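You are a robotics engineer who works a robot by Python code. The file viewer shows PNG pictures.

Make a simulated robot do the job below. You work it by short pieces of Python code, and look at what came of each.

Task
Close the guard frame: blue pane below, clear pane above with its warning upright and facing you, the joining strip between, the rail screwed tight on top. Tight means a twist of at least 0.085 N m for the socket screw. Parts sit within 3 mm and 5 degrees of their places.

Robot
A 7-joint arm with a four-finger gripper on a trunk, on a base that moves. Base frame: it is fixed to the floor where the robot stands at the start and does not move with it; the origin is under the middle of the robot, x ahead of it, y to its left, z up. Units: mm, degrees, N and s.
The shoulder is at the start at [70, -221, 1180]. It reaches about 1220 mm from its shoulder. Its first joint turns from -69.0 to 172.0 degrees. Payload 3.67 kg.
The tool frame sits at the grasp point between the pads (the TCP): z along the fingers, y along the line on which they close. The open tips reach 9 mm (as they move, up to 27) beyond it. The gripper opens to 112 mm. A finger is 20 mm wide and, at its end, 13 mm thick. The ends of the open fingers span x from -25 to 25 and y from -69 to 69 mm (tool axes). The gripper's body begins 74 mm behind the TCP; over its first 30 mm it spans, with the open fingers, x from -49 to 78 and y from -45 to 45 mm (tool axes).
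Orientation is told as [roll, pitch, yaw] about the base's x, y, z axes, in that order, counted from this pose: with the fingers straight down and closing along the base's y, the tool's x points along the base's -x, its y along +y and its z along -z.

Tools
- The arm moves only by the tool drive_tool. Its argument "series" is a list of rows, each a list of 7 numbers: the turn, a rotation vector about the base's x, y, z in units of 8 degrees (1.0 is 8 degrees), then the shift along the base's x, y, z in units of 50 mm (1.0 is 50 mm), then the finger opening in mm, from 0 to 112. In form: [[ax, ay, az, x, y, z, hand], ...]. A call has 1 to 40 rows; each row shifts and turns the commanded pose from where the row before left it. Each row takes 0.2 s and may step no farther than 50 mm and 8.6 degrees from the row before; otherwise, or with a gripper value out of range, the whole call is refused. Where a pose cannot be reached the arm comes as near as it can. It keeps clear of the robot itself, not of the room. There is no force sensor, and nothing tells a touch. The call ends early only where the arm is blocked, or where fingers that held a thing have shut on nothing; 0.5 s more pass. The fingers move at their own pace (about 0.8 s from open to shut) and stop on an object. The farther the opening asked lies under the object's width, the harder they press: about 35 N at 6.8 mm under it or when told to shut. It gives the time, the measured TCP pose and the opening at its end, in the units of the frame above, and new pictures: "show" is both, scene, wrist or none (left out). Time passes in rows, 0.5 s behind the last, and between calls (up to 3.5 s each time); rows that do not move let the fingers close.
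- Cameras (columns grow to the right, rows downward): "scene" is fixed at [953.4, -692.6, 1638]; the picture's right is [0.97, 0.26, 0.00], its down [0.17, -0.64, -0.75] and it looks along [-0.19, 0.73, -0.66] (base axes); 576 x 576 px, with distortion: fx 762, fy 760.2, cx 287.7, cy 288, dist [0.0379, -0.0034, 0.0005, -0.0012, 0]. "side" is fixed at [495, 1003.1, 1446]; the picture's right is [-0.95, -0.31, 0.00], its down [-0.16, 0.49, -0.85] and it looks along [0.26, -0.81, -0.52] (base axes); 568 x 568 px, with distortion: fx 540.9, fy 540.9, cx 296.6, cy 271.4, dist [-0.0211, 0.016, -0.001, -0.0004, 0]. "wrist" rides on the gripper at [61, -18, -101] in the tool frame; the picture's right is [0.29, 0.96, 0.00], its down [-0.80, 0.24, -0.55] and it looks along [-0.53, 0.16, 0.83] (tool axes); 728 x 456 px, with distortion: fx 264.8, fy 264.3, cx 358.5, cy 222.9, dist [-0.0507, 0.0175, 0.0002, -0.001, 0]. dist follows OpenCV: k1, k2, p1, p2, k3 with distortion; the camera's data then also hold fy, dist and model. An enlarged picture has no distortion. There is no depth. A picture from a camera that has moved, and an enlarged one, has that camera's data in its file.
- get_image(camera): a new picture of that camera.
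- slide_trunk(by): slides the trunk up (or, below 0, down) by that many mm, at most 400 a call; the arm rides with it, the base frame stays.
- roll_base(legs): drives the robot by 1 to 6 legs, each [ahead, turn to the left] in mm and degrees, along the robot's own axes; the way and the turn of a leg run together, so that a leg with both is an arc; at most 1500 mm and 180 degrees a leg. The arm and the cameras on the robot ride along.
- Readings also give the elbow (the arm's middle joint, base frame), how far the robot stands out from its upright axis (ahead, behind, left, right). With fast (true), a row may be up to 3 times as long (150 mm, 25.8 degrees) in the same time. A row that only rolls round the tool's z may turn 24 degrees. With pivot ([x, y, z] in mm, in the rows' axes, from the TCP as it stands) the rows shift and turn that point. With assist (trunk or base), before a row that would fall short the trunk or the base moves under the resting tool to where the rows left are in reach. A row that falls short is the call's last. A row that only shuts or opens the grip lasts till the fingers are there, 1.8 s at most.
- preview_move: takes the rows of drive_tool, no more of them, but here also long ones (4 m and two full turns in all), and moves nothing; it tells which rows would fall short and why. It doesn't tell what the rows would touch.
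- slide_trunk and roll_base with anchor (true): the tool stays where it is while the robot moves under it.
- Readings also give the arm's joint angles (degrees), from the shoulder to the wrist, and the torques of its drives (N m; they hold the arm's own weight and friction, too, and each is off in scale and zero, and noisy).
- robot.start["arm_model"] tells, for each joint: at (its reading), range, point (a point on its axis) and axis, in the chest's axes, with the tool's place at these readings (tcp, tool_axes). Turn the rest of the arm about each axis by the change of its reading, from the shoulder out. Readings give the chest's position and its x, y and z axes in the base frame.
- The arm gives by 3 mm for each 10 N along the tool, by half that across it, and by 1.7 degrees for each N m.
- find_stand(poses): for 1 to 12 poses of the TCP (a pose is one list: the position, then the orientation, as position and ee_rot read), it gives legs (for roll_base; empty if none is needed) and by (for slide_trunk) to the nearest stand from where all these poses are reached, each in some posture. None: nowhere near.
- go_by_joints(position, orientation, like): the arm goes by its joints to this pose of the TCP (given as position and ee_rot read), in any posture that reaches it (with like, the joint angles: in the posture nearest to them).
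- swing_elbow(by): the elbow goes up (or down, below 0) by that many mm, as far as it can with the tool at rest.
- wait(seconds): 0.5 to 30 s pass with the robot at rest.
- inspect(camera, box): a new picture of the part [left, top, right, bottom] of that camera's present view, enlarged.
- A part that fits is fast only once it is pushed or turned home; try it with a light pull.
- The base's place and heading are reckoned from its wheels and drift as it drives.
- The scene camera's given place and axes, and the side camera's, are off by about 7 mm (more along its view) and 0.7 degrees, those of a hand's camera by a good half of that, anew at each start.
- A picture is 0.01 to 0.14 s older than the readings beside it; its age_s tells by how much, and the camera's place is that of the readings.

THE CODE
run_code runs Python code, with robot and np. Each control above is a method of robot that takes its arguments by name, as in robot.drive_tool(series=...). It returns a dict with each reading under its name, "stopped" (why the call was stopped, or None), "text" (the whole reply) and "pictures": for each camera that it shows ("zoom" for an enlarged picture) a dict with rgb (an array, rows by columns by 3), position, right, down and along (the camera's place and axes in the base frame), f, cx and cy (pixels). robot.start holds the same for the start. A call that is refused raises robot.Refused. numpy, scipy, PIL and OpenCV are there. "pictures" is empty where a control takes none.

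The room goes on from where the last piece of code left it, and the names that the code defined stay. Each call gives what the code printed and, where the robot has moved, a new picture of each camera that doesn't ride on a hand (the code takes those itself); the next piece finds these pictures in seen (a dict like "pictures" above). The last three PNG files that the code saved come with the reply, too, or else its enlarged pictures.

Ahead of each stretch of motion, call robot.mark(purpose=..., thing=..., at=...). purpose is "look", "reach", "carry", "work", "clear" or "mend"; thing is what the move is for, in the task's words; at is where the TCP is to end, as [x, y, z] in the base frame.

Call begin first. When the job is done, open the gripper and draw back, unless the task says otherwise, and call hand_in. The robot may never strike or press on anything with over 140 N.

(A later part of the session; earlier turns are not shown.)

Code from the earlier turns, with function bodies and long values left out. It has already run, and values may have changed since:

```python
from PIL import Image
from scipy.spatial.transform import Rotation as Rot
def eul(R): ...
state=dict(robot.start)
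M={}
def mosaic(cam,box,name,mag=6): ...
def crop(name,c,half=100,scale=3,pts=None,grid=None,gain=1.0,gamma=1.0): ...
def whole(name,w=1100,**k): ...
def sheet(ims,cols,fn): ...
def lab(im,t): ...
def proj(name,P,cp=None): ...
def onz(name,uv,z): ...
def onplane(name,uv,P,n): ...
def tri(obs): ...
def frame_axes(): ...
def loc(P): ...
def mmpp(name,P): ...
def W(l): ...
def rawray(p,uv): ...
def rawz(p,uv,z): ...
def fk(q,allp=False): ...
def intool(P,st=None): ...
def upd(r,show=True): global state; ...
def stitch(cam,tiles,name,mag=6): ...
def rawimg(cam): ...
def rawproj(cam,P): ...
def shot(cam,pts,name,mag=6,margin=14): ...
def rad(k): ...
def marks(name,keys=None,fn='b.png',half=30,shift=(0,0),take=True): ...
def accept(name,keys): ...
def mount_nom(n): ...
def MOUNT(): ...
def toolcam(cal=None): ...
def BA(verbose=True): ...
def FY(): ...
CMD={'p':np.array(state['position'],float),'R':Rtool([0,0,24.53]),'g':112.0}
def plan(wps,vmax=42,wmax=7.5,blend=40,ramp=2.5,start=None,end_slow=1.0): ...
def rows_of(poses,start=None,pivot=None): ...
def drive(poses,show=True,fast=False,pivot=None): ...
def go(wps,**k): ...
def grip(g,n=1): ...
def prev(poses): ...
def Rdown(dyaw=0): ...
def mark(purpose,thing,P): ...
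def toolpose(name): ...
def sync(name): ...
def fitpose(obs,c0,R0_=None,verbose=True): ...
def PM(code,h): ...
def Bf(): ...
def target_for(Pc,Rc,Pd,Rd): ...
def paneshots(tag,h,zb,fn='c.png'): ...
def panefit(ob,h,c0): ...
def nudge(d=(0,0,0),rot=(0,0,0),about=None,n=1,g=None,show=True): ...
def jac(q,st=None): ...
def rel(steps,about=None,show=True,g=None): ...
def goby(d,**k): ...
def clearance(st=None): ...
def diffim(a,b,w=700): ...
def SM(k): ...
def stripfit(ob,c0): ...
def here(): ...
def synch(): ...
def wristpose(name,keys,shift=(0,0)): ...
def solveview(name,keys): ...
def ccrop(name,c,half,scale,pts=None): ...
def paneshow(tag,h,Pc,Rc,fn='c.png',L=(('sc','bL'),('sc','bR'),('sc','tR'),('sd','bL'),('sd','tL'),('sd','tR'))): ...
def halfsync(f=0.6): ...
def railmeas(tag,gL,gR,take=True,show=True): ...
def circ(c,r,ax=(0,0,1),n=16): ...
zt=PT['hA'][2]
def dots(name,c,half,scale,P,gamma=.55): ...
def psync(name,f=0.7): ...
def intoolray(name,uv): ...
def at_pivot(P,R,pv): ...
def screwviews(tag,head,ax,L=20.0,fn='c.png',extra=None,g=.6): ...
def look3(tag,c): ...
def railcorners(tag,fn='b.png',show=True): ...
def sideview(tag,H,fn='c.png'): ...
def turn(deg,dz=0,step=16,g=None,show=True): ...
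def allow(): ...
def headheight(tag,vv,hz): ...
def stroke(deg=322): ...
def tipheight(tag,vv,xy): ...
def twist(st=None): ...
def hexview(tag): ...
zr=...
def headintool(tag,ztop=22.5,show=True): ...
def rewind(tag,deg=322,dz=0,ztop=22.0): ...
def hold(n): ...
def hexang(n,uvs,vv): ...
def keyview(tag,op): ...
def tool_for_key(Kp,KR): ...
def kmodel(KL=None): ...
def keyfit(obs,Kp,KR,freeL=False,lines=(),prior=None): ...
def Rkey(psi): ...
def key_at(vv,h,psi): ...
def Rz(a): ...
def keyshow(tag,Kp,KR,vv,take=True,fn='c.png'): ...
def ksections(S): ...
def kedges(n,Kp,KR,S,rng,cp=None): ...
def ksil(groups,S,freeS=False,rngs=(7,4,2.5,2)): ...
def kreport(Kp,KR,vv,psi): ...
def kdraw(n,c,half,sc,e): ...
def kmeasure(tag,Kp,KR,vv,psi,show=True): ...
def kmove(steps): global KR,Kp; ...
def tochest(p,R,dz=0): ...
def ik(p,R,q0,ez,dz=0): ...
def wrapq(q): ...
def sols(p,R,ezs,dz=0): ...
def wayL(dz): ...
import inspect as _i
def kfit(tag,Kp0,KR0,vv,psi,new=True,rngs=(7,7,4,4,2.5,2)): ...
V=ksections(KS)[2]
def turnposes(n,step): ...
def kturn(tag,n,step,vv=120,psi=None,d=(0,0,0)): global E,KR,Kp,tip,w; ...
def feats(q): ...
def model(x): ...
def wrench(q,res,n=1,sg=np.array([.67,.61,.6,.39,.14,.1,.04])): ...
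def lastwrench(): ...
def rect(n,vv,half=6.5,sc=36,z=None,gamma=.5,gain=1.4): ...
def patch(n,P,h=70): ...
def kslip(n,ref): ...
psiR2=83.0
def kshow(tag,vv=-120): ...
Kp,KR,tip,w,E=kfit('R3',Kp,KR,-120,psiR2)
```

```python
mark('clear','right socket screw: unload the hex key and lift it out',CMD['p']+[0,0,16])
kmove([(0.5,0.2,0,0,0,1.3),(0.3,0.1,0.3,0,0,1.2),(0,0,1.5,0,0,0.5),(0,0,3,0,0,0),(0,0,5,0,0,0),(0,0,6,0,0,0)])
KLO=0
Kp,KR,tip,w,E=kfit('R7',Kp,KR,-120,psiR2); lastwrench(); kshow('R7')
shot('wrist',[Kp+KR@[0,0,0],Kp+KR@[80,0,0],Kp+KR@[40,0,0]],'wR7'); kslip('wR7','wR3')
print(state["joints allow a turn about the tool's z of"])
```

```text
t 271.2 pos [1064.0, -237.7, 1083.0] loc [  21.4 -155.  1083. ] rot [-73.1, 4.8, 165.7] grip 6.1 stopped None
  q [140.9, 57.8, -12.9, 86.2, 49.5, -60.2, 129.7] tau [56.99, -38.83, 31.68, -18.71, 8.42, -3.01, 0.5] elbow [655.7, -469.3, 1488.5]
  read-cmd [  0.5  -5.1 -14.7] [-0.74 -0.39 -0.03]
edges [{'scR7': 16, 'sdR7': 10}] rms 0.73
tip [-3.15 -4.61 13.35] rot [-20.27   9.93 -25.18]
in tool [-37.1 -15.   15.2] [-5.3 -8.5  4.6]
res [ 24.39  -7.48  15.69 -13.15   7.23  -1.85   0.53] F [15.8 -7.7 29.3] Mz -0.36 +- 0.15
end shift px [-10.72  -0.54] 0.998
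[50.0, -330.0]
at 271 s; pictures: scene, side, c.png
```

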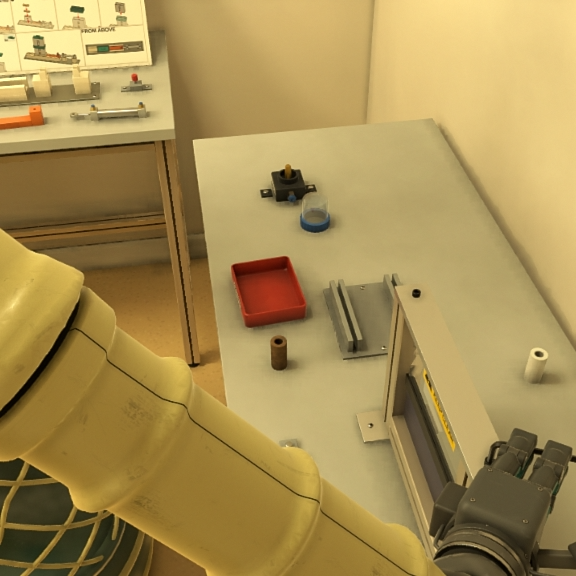

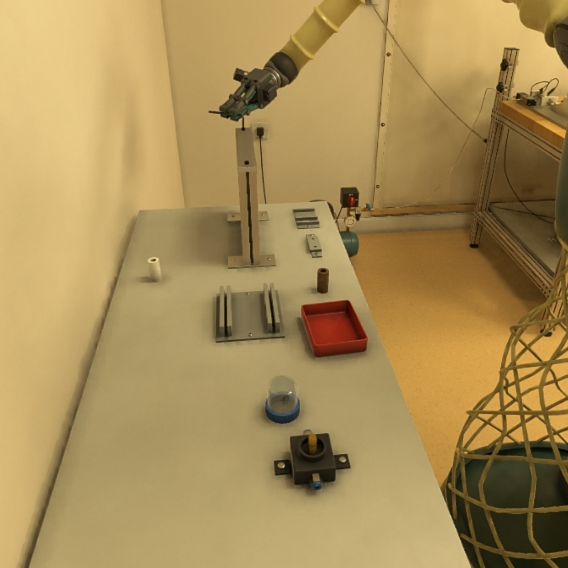

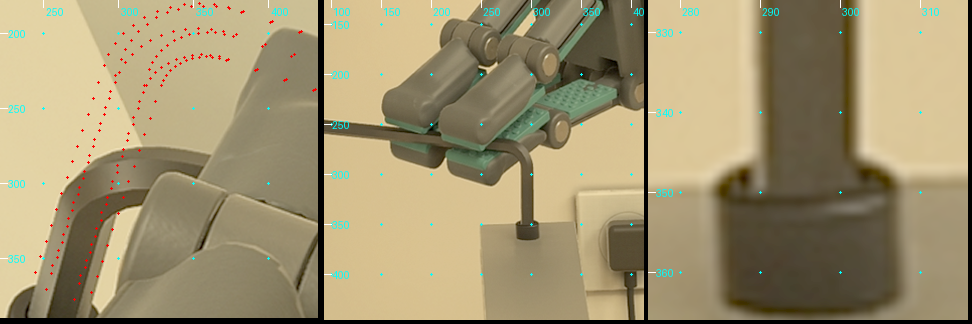

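```python
mark('mend','hex key bound in the right socket: take the load off',CMD['p']-[0,0,15.3])
rel([(0,0,-6),(0,0,-5),(0,0,-3),(0,0,-1.3)]); lastwrench()
tp,tR=here(); print('true-cmd',((tp-CMD['p'])@Bf()).round(2),np.degrees(Rot.from_matrix(tR@CMD['R'].T).as_rotvec()@Bf()).round(2))
KLO=3; KR=Rkey(psiR2-18); Kp=W((0.2,-120,zr+6+33-3.3))
Kp,KR,tip,w,E=kfit('R8',Kp,KR,-120,psiR2); kshow('R8')
shot('wrist',[Kp+KR@[0,0,0],Kp+KR@[80,0,0],Kp+KR@[40,0,0]],'wR8'); kslip('wR8','wR3')
_=kfit('R7',Kp,KR,-120,psiR2,new=False)
```

```text
t 272.1 pos [1064.0, -238.1, 1081.5] loc [  21.2 -155.3 1081.5] rot [-73.7, 4.4, 166.0] grip 5.8 stopped None
  q [140.5, 57.7, -12.3, 86.5, 49.8, -60.2, 129.6] tau [35.24, -31.93, 18.64, -5.34, 1.91, -1.18, 0.13] elbow [656.9, -464.8, 1490.3]
  read-cmd [ 0.5 -5.5 -0.9] [-0.06 -0.15  0.32]
res [ 2.42 -0.93  2.58  0.14  0.72 -0.01  0.16] F [2.8 2.3 1.3] Mz -0.31 +- 0.15
true-cmd [-1.39 -3.59 -0.24] [ 0.01 -0.29  0.23]
edges [{'scR8': 37, 'sdR8': 58}] rms 0.44
tip [ 0.19  0.24 -2.98] rot [  5.49  -1.58 -17.52]
in tool [-37.8   1.5  10.2] [ 22.2 -15.2   3.1]
end shift px [-5.81  1.01] 0.998
edges [{'scR7': 39, 'sdR7': 59}] rms 0.51
tip [ 0.21  0.17 -2.96] rot [  4.68  -2.   -17.58]
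in tool [-38.2   1.3  10.4] [ 21.6 -15.1   2.4]
at 272 s; pictures: scene, side, c.png
```

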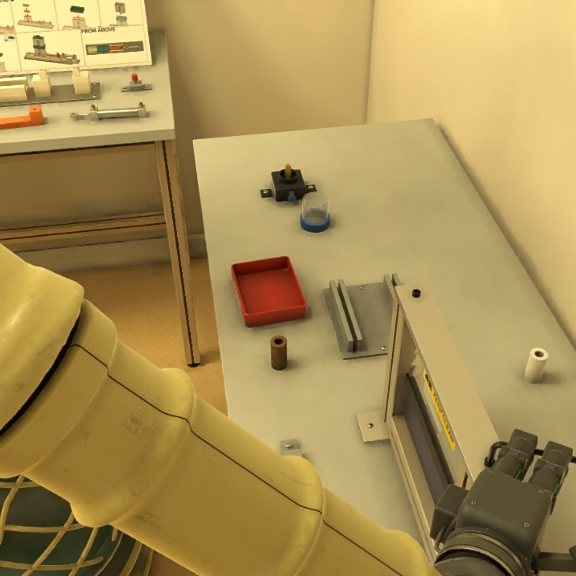

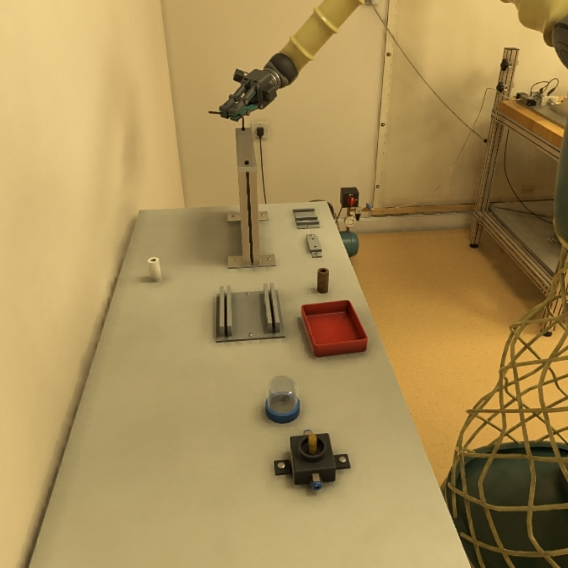

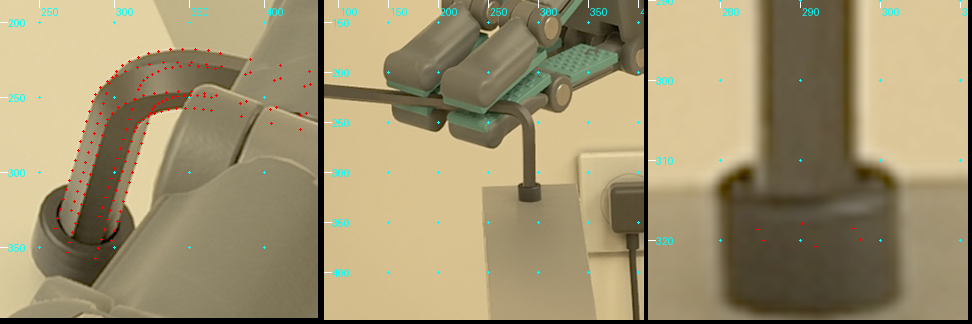

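```python
TPK=[CMD['p']+Bf()@[-0.7,-3.2,0]]
mark('mend','hex key bound in the right socket: set it upright and lift it out',CMD['p']+[0,0,5])
kmove([(-0.1,-0.1,0,-1.6,0.45,1.0)]*4+[(0,0,1,0,0,0),(0,0,1.5,0,0,0),(0,0,2,0,0,0)]); lastwrench()
tp,tR=here(); print('true-cmd',((tp-CMD['p'])@Bf()).round(2),np.degrees(Rot.from_matrix(tR@CMD['R'].T).as_rotvec()@Bf()).round(2))
k_in=np.array([-38,1.2,10.3]); kR_in=Rot.from_rotvec(np.radians([22.5,-15.2,3.1])).as_matrix()
Kp,KR,tip,w,E=kfit('R9',tp+tR@k_in,tR@kR_in,-120,psiR2); kshow('R9')
shot('wrist',[Kp+KR@[0,0,0],Kp+KR@[80,0,0],Kp+KR@[40,0,0]],'wR9'); kslip('wR9','wR3')
```

```text
t 274.1 pos [1067.1, -227.2, 1089.1] loc [  28.7 -146.8 1089.1] rot [-67.8, 6.8, 170.1] grip 5.8 stopped None
  q [139.8, 54.2, -13.4, 84.8, 46.7, -60.7, 130.2] tau [35.52, -29.74, 15.24, -6.97, 1.21, -0.93, -0.02] elbow [667.4, -439.1, 1501.9]
  read-cmd [ 3.4 -1.3 -0.4] [ 0.26 -0.17 -0.14]
res [ 1.04  0.38  0.46 -0.6  -0.01  0.15  0.01] F [ 0.2 -0.9  0.5] Mz -0.03 +- 0.12
true-cmd [ 1.58 -0.79 -1.68] [ 0.26 -0.37 -0.22]
edges [{'scR9': 35, 'sdR9': 70}] rms 0.52
tip [2.5  3.22 0.84] rot [ -1.1   -0.33 -14.01]
in tool [-38.1   0.7   9.9] [ 21.9 -15.2   3.3]
end shift px [-3.5   2.12] 0.963
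at 274 s; pictures: scene, side, c.png
```

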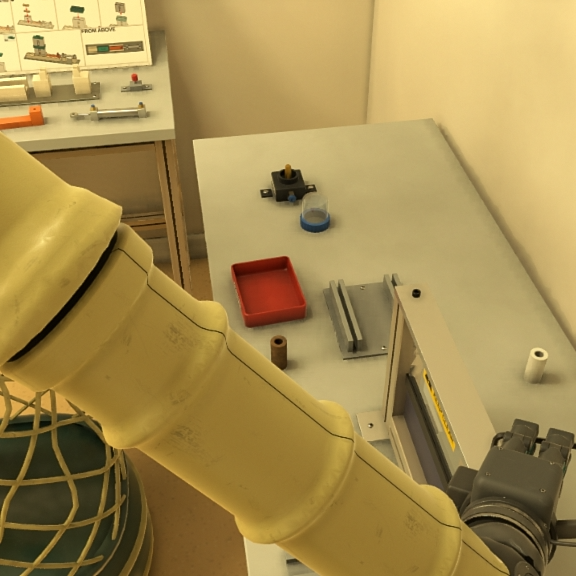

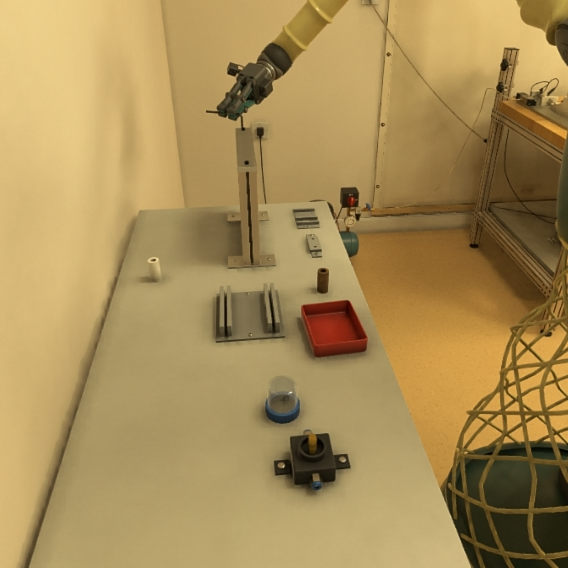

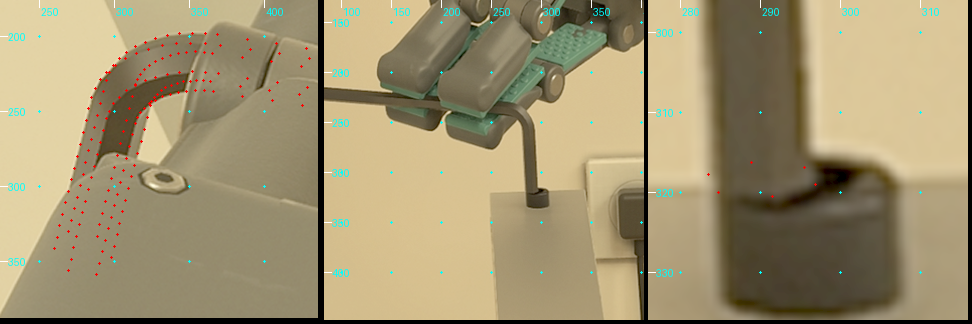

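```python
k_in=np.array([-38,0.9,10.1]); kR_in=Rot.from_rotvec(np.radians([22.3,-15.2,3.3])).as_matrix()
print((Bf().T@Rdown()).round(2))
Rx=lambda a:Rot.from_rotvec([np.radians(a),0,0]).as_matrix()
KRf=Rdown()@Rx(18); Kpf=W((-169.9,-137.5,813.6)); pf,Rf=tool_for_key(Kpf,KRf); print('tool axes',(Bf().T@Rf).round(3),loc(pf).round(1),eul(Rf))
FC=np.array([(x,y,27) for x in (-25,-5,5,25) for y in (-12,3)]); print(np.array([loc(pf+Rf@c) for c in FC]).round(1), 'tip',loc(Kpf+KRf@[0,33,0]).round(1))
R0_=CMD['R']; ax=np.cross(R0_[:,2],Rf[:,2]); sw=ax/np.linalg.norm(ax)*np.arccos(R0_[:,2]@Rf[:,2])
th_=np.degrees(Rot.from_matrix((Rot.from_rotvec(sw).as_matrix()@R0_).T@Rf).as_rotvec()[2]); print('swing',np.degrees(np.linalg.norm(sw)),'roll',th_,state["joints allow a turn about the tool's z of"])
if th_>0: th_-=360
def Rs_(a,b): return Rot.from_rotvec(sw*a).as_matrix()@R0_@Rot.from_rotvec([0,0,np.radians(th_*b)]).as_matrix()
l0=loc(CMD['p']); lf=loc(pf)
wps=[(W(l0+[-4,0,45]),Rs_(.03,.02),0),(W((-60,-140,1160)),Rs_(.35,.27),0),(W((-150,-125,1110)),Rs_(.68,.55),0),(W((lf[0],lf[1]-4,1000)),Rs_(.9,.83),0),(W(lf+[0,0,75]),Rf,0),(W(lf+[0,0,17]),Rf,0)]
ps=plan(wps,blend=[15,40,40,30,20],vmax=26,wmax=7.8,ramp=2,end_slow=1.6); prev(ps)
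HB=np.array([(x,y,z) for x in(-49,100) for y in(-45,45) for z in(-74,-130)]+[tuple(c) for c in FC]+[tuple(k_in+kR_in@c) for c in ([0,33,0],[92,0,0],[0,0,0])])
for p,R,g in ps:
    L=np.array([loc(p+R@c) for c in HB]); d=np.c_[np.maximum(abs(L[:,0])-20,0),np.maximum(abs(L[:,1])-140,0),np.maximum(L[:,2]-zr-6,0)]
    print(loc(p).round(),np.linalg.norm(d,axis=1).min().round(),end=' | ')
```

```text
[[-0.  1.  0.]
 [ 1.  0.  0.]
 [ 0.  0. -1.]]
tool axes [[-0.025  0.997  0.074]
 [ 0.964  0.005  0.266]
 [ 0.265  0.078 -0.961]] [-172.5 -103.6  833.3] [  4.6407334   15.38332688 -63.25980202]
[[-181.8 -120.5  799.8]
 [-166.9 -120.5  801. ]
 [-182.3 -101.3  805.1]
 [-167.4 -101.2  806.3]
 [-182.6  -91.6  807.8]
 [-167.6  -91.5  808.9]
 [-183.1  -72.3  813.1]
 [-168.2  -72.3  814.2]] tip [-138.5 -137.5  803.4]
swing 52.99542420293111 roll -117.61008873295204 [50.0, -340.0]
24 every row is in reach
[  26. -144. 1096.] 8.0 | [  24. -144. 1115.] 27.0 | [  17. -144. 1135.] 45.0 | [  -1. -143. 1142.] 49.0 | [ -20. -142. 1147.] 57.0 | [ -38. -141. 1153.] 69.0 | [ -57. -139. 1154.] 81.0 | [ -75. -137. 1150.] 91.0 | [ -94. -134. 1141.] 97.0 | [-113. -131. 1131.] 93.0 | [-131. -128. 1120.] 94.0 | [-145. -125. 1105.] 95.0 | [-154. -121. 1085.] 98.0 | [-160. -117. 1062.] 103.0 | [-165. -114. 1038.] 114.0 | [-169. -110. 1013.] 111.0 | [-172. -107.  988.] 104.0 | [-173. -106.  963.] 101.0 | [-173. -105.  937.] 106.0 | [-173. -104.  912.] 114.0 | [-173. -104.  886.] 116.0 | [-173. -104.  866.] 116.0 | [-173. -104.  854.] 116.0 | [-173. -104.  850.] 116.0 |
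at 274 s; pictures: scene, side
```

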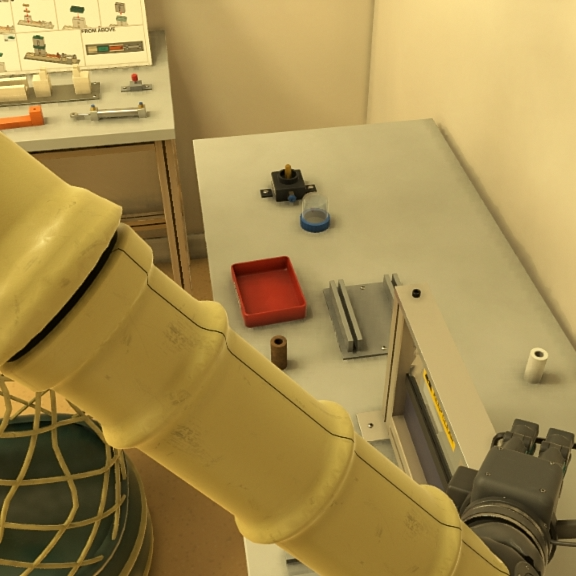

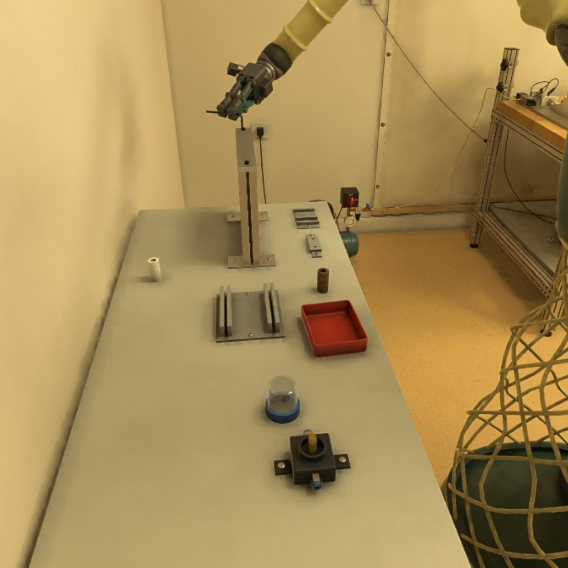

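```python
wps[-1]=(W(lf+[0,0,19]),Rf,0); ps=plan(wps,blend=[15,40,40,30,20],vmax=26,wmax=7.8,ramp=2,end_slow=1.6)
mark('carry','hex key back to its rest',pf+[0,0,3])
drive(ps); lastwrench()
tp,tR=here(); Kp,KR=tp+tR@k_in,tR@kR_in
def restview(tag):
    pts=[Kp+KR@[0,15,0],Kp+KR@[80,0,0]]; shot('side',pts,'sd'+tag); shot('scene',pts,'sc'+tag); shot('wrist',pts+[Kp+KR@[40,20,0]],'w'+tag)
    bars=np.array([W((uu,vv,811.1)) for uu in(-185,-125) for vv in(-59,-51,-87,-79,-139,-131)]); P=np.r_[(Kp+V[::3]@KR.T).reshape(-1,3),bars]
    c=W((-160,-95,822))
    dots('sd'+tag,proj('sd'+tag,c),(100,75),5,P).save('a.png')
    if 'sc'+tag in M: dots('sc'+tag,proj('sc'+tag,c),(250,190),2,P).save('b.png')
    dots('w'+tag,proj('w'+tag,c+[0,0,0]),(450,550),.9,P).save('c.png')
restview('K0'); kslip('wK0','wR9')
```

```text
t 280.0 pos [866.7, -275.9, 851.5] loc [-173.4 -105.4  851.5] rot [4.5, 15.8, -63.2] grip 5.8 stopped None
  q [134.2, 49.5, -17.1, 105.9, -9.7, -22.1, 49.7] tau [33.48, -23.23, 9.2, -2.55, 0.15, -0.34, -0.02] elbow [694.1, -401.7, 1503.4]
  read-cmd [ 0.  -2.  -0.8] [0.31 0.31 0.1 ]
res [ 1.05  0.7  -0.68 -0.83 -0.15 -0.14  0.02] F [-1.9 -1.5  3.2] Mz 0.07 +- 0.05
end shift px [0.61 0.81] 0.895
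at 280 s; pictures: scene, side, a.png, b.png, c.png
```

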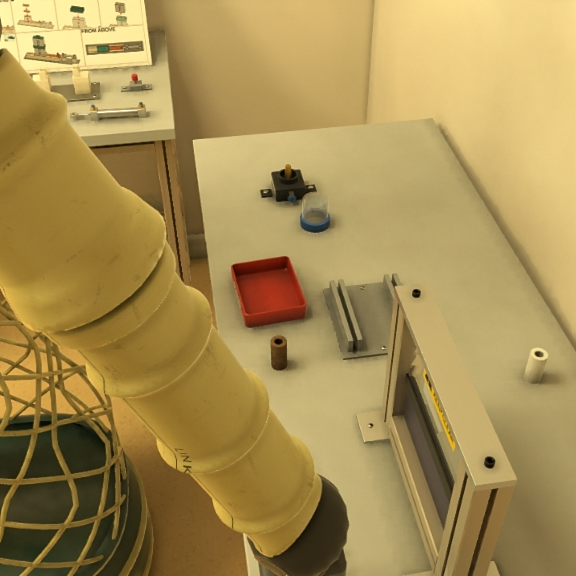

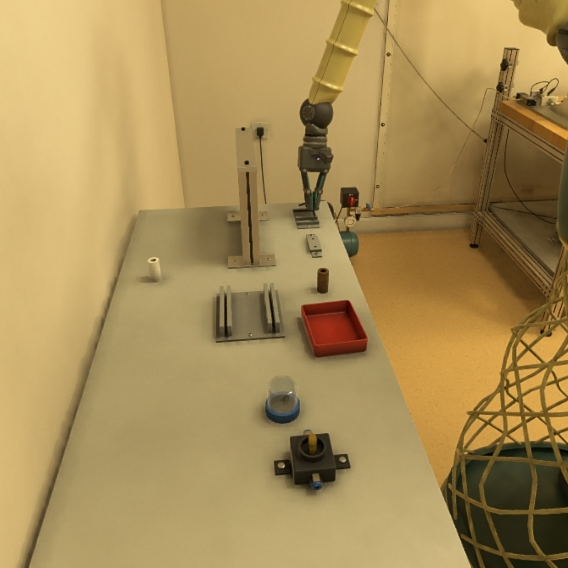

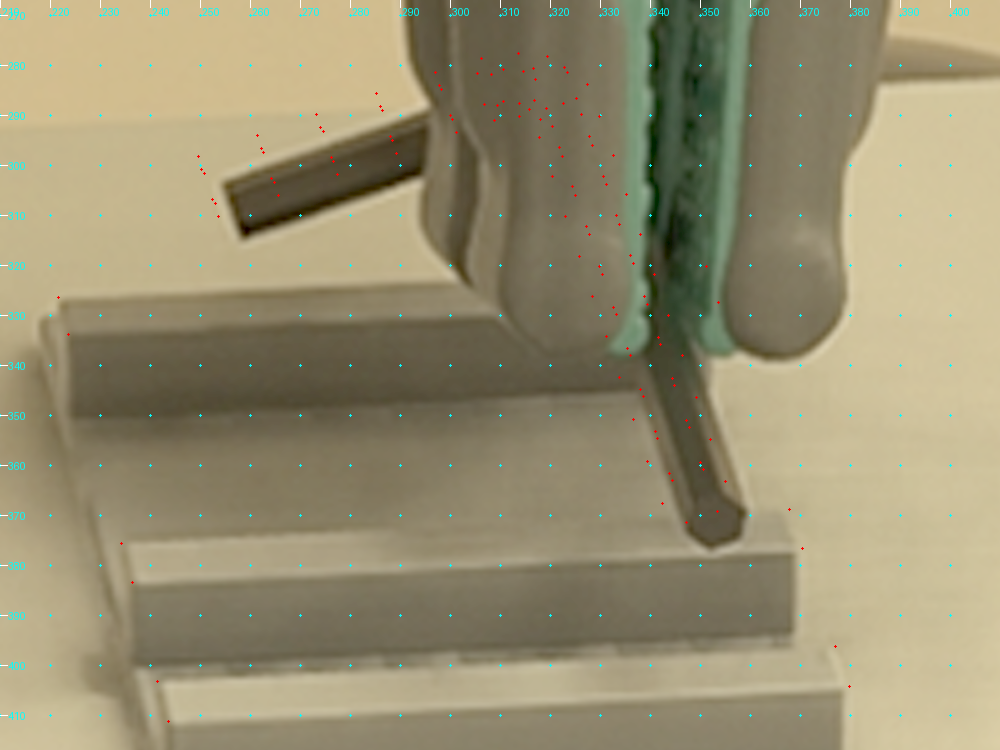

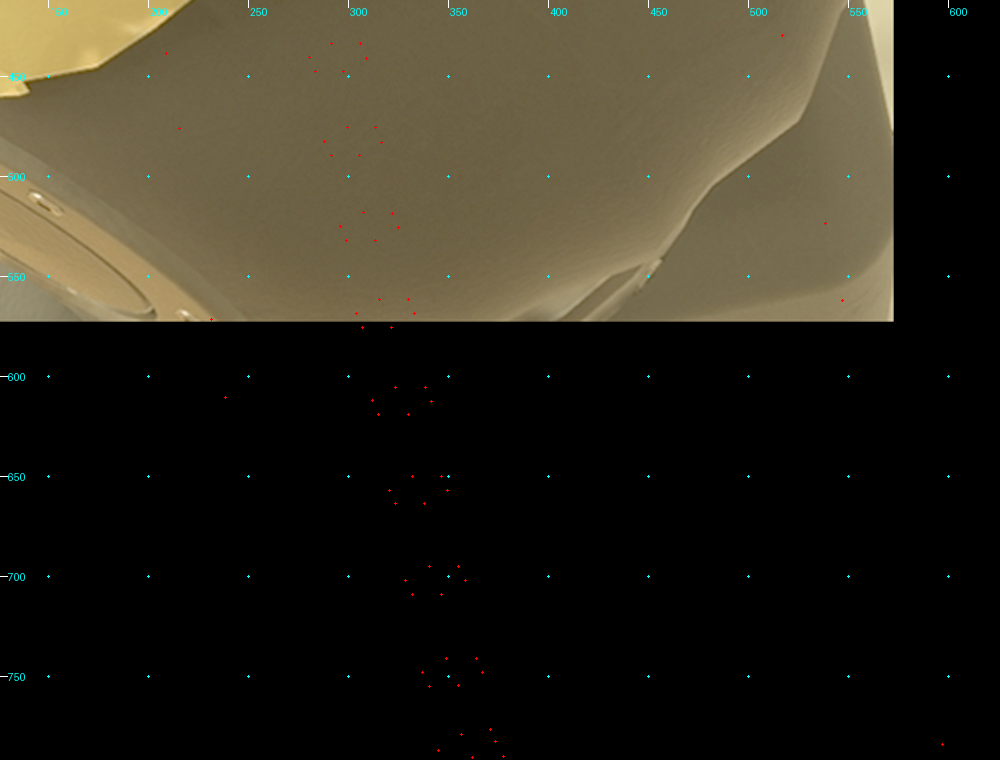

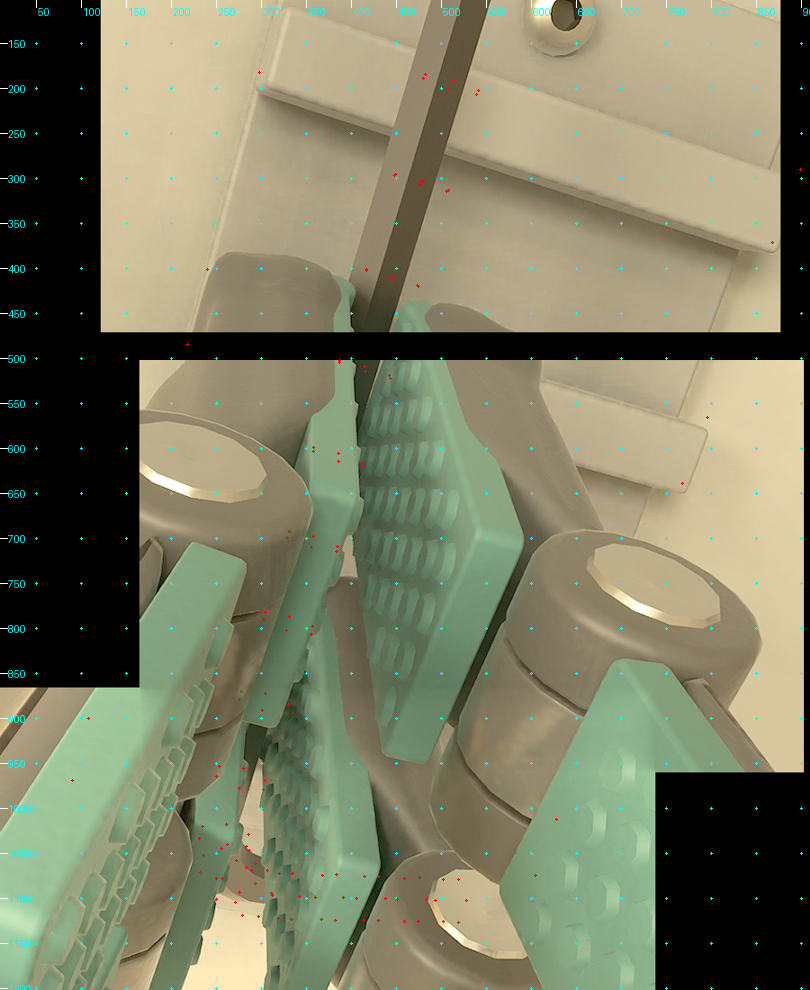

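```python
kl=loc(Kp)+[-2,1,-1.7]; print('key corner',kl.round(1),np.degrees(Rot.from_matrix(KR@Rdown().T).as_rotvec()@Bf()).round(1))
shot('scene',[W((0,-120,zr+6))],'scRx'); 
d=np.array([-170.3,-137,816.2])-kl; print(d)
pe=CMD['p']+Bf()@d
drive(plan([(CMD['p']+Bf()@[d[0],d[1],-5],None,0),(pe,None,0)],vmax=3,blend=2,ramp=1,end_slow=2)); lastwrench()
tp,tR=here(); print('true-cmd',((tp-CMD['p'])@Bf()).round(2))
Kp,KR=W((-169.9,-137,813.6)),Rdown()
restview('K1'); sheet([lab(Image.fromarray(rect(n,vv,sc=24)),n) for n,vv in [('sc64',-120),('scR10',-120),('scRx',-120)]],3,'b.png')
```

```text
key corner [-172.3 -139.4  829.5] [ 0.4 18.2  0.2]
[  2.03643053   2.44046438 -13.29041807]
t 281.4 pos [868.0, -272.5, 839.6] loc [-170.7 -102.9  839.6] rot [4.7, 15.5, -63.3] grip 6.0 stopped None
  q [132.4, 49.6, -15.9, 105.7, -9.6, -20.8, 49.7] tau [31.96, -22.67, 9.71, -2.23, 0.2, -0.2, 0.0] elbow [702.6, -402.5, 1495.0]
  read-cmd [ 0.5 -1.7  0.6] [ 0.13  0.   -0.06]
res [-0.87  0.35 -0.07 -0.73 -0.09 -0.01  0.04] F [-0.2 -0.8 -0.7] Mz 0.01 +- 0.05
true-cmd [-1.52 -0.98  1.12]
at 281 s; pictures: scene, side, a.png, c.png, b.png
```

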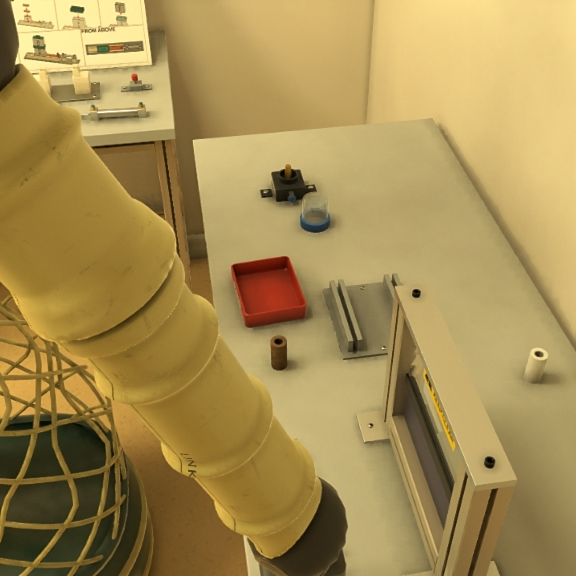

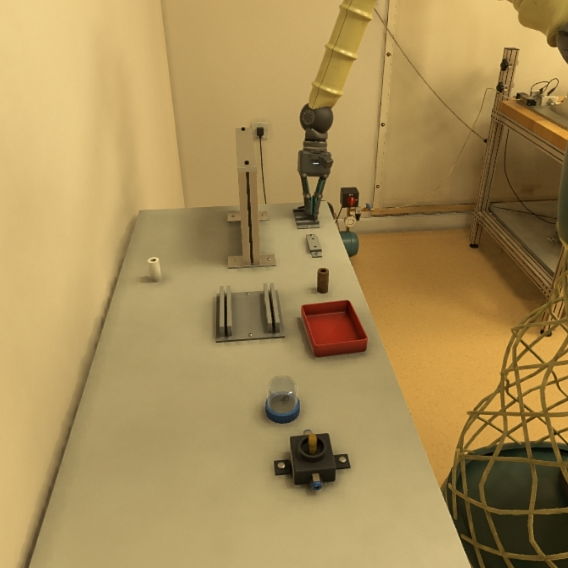

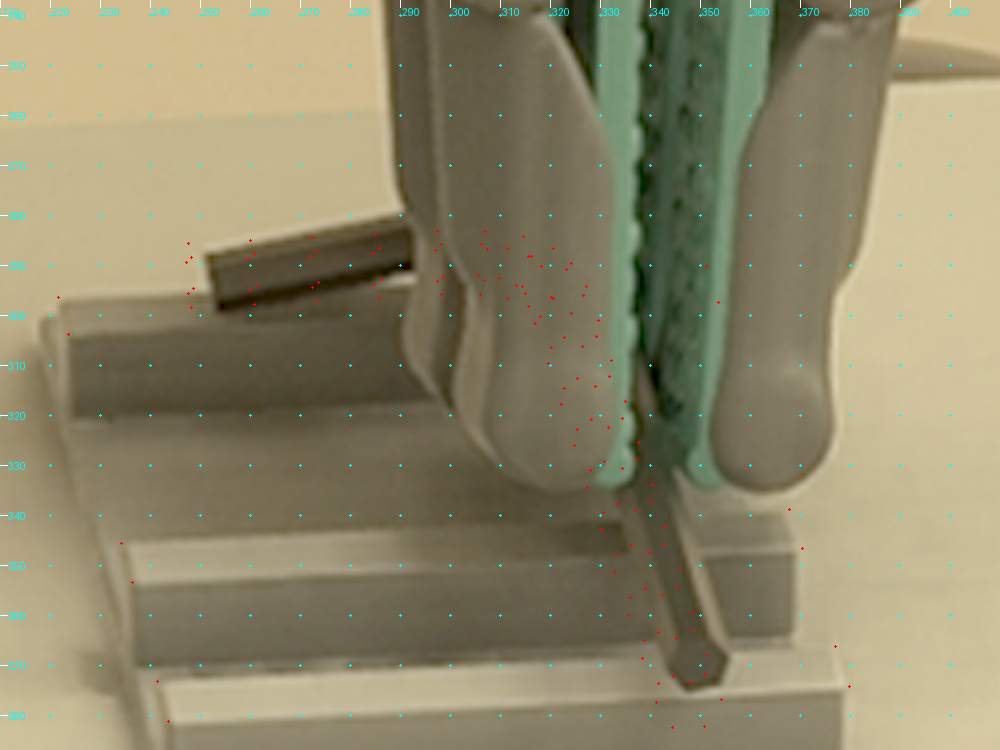

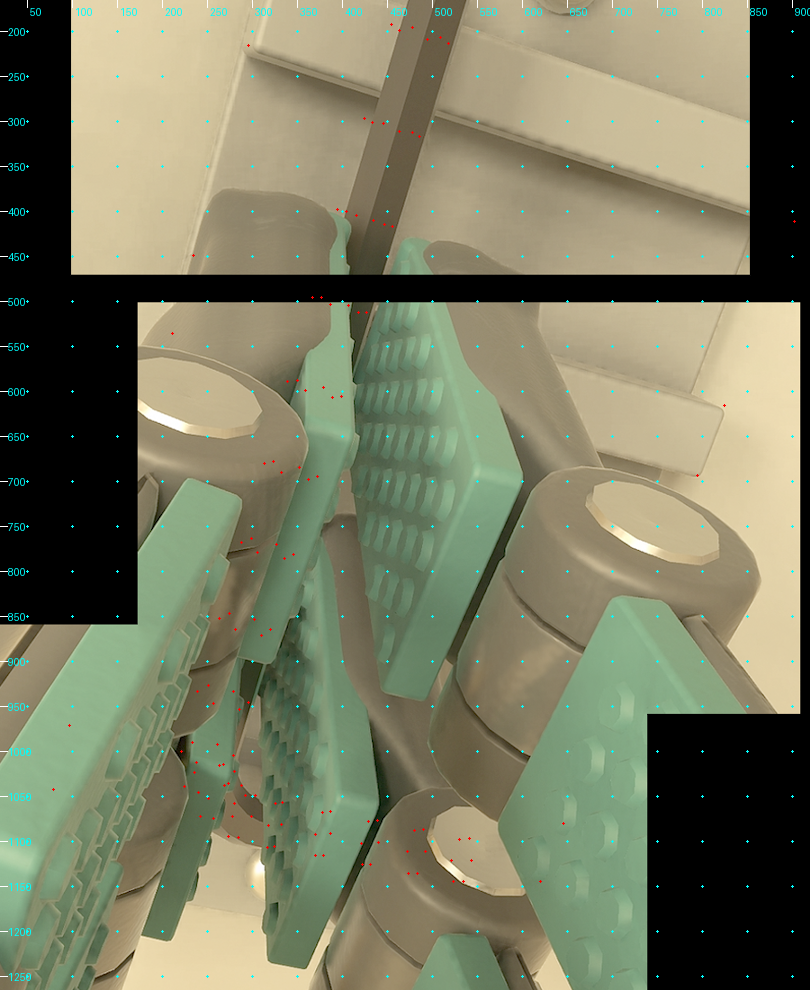

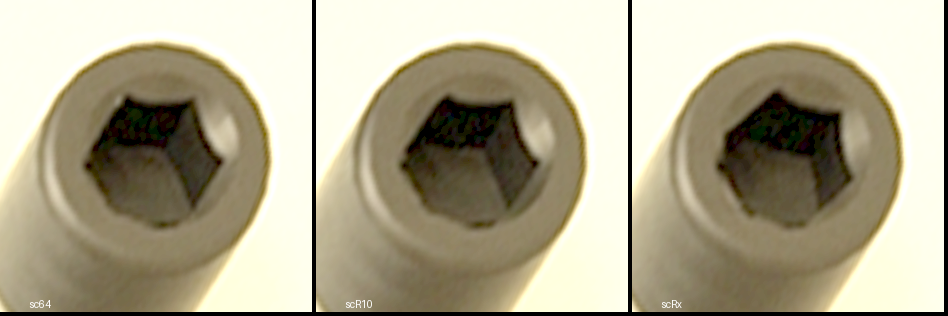

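```python
p_=CMD['p']-[0,0,1.6]; R_=CMD['R']
drive([(p_,R_,0)])
pend=p_+Bf()@[-70,0,170]
mark('clear','hex key',pend)
st={'p':p_,'R':R_,'g':18}
ps=[(p_,R_,18),(p_,R_,18)]+plan([(p_+[0,0,45],R_,20),(pend,R_,70)],blend=[20],vmax=30,ramp=3,start=st)
prev(ps); drive(ps)
Kp,KR=W((-171,-137,813.6)),Rdown()
pts=[Kp+KR@[0,15,0],Kp+KR@[80,0,0]]; shot('side',pts,'sdK2'); shot('wrist',pts+[Kp+KR@[40,20,0]],'wK2')
c=W((-160,-95,815)); P=(Kp+V[::3]@KR.T).reshape(-1,3)
sheet([crop('sd0',proj('sd0',c),(100,75),3,gamma=.6),dots('sdK2',proj('sdK2',c),(100,75),3,P)],2,'a.png')
dots('wK2',proj('wK2',c),(400,400),1,P).save('c.png')
```

```text
t 281.8 pos [866.5, -272.1, 839.7] loc [-171.9 -101.9  839.7] rot [4.7, 15.5, -63.3] grip 6.0 stopped None
  q [132.2, 49.7, -15.8, 105.6, -9.6, -20.7, 49.7] tau [32.17, -21.74, 9.56, -2.47, 0.14, -0.2, -0.06] elbow [698.9, -397.3, 1496.1]
  read-cmd [-1.  -1.3  2.3] [ 0.13  0.   -0.06]
12 every row is in reach
t 284.9 pos [805.0, -303.1, 1006.6] loc [-240.8 -103.7 1006.6] rot [4.4, 15.8, -63.4] grip 68.4 stopped None
  q [159.7, 41.8, -34.9, 118.6, -10.3, -28.7, 49.6] tau [24.43, -30.15, 9.51, -4.01, 0.28, -0.3, -0.05] elbow [588.1, -407.1, 1641.9]
  read-cmd [ 0.8 -2.5 -0.8] [ 0.27  0.39 -0.08]
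at 285 s; pictures: scene, side, a.png, c.png
```

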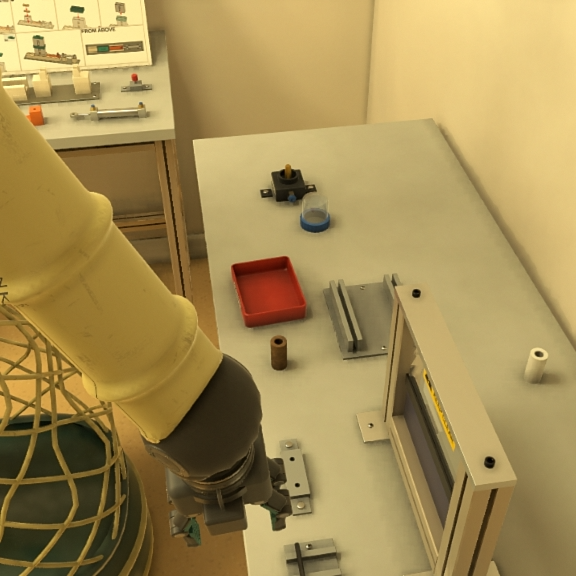

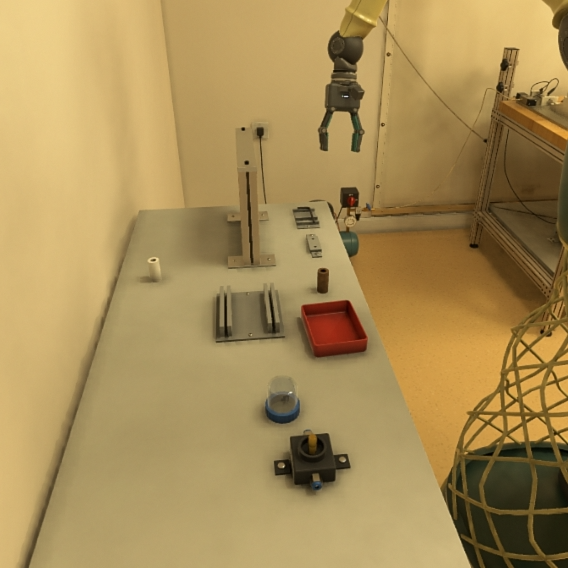

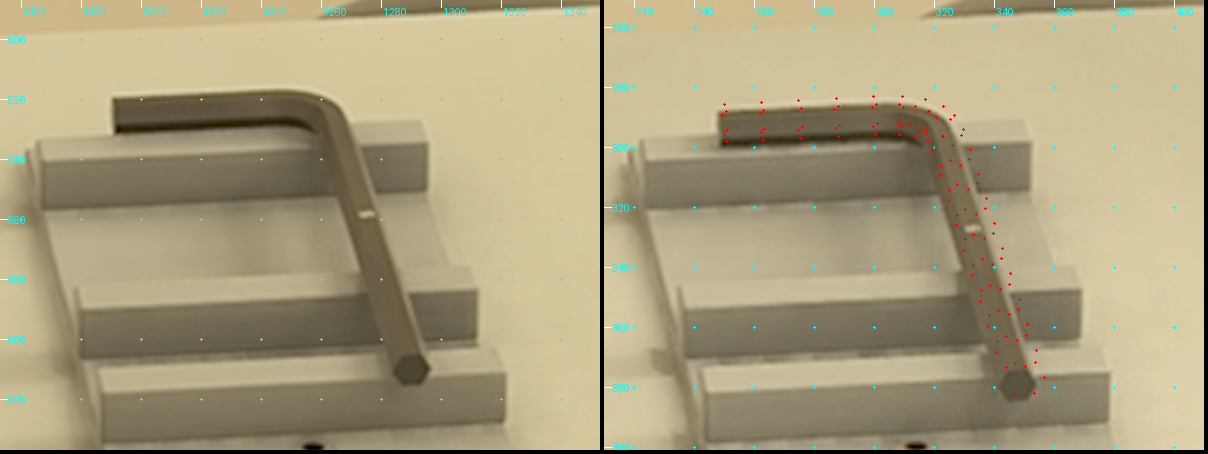

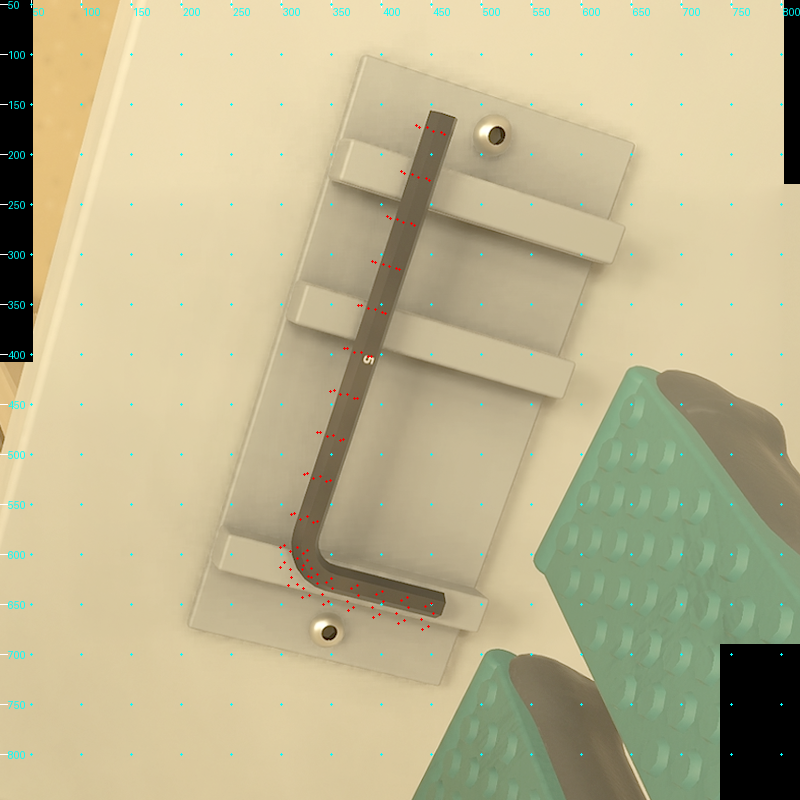

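```python
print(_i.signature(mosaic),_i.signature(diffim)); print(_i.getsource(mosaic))
pts=[W((uu,vv,z)) for uu in (-20,20) for vv in np.arange(-140,141,35) for z in np.arange(800,1050,30)]
shot('scene',pts,'scF'); shot('wrist',pts,'wF',mag=3)
RL=[W((uu,vv,z)) for uu in(-20,20) for vv in(-140,140) for z in(zt,zr)]
sheet([whole('scF',900,gamma=.75,pts=proj('scF',np.array(RL))),whole('wF',900,gamma=.75)],2,'a.png')
sheet(headheight('F1',120,6)+headheight('F2',-120,6),4,'b.png')
now={c:robot.get_image(camera=c)['pictures'][c]['rgb'] for c in('scene','side')}
sheet([Image.fromarray(np.asarray(x)) for x in (robot.start['pictures']['scene']['rgb'],now['scene'],robot.start['pictures']['side']['rgb'],now['side'])],2,'c.png')
```

```text
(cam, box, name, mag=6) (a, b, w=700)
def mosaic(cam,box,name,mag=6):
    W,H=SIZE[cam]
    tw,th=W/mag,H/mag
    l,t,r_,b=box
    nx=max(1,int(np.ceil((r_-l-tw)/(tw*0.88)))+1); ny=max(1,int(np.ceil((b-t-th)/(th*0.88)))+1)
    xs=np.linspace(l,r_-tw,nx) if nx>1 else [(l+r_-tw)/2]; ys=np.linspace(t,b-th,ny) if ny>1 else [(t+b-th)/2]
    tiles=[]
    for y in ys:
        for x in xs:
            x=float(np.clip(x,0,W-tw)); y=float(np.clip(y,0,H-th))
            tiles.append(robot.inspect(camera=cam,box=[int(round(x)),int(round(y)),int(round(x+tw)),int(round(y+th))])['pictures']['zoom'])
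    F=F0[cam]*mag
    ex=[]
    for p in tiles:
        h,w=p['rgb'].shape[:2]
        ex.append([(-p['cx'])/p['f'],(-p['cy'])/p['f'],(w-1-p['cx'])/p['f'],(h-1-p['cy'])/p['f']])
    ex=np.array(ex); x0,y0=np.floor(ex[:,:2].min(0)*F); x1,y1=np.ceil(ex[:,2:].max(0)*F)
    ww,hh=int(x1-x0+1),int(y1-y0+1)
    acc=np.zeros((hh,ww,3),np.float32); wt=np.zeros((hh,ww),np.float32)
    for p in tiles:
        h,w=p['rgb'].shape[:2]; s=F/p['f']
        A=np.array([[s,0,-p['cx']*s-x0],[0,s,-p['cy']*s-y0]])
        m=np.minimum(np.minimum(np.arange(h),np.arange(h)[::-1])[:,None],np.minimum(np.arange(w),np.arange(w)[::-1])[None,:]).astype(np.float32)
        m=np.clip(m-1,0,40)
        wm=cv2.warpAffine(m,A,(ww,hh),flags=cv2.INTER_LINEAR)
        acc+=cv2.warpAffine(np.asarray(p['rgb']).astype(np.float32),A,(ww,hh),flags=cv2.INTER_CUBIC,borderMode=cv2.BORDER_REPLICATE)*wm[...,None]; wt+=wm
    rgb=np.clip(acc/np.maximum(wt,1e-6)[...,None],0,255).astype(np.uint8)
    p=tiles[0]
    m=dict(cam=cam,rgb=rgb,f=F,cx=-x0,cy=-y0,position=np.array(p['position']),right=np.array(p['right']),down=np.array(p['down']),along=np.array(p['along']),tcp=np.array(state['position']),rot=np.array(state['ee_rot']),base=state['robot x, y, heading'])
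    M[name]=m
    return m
at 285 s; pictures: a.png, b.png, c.png
```

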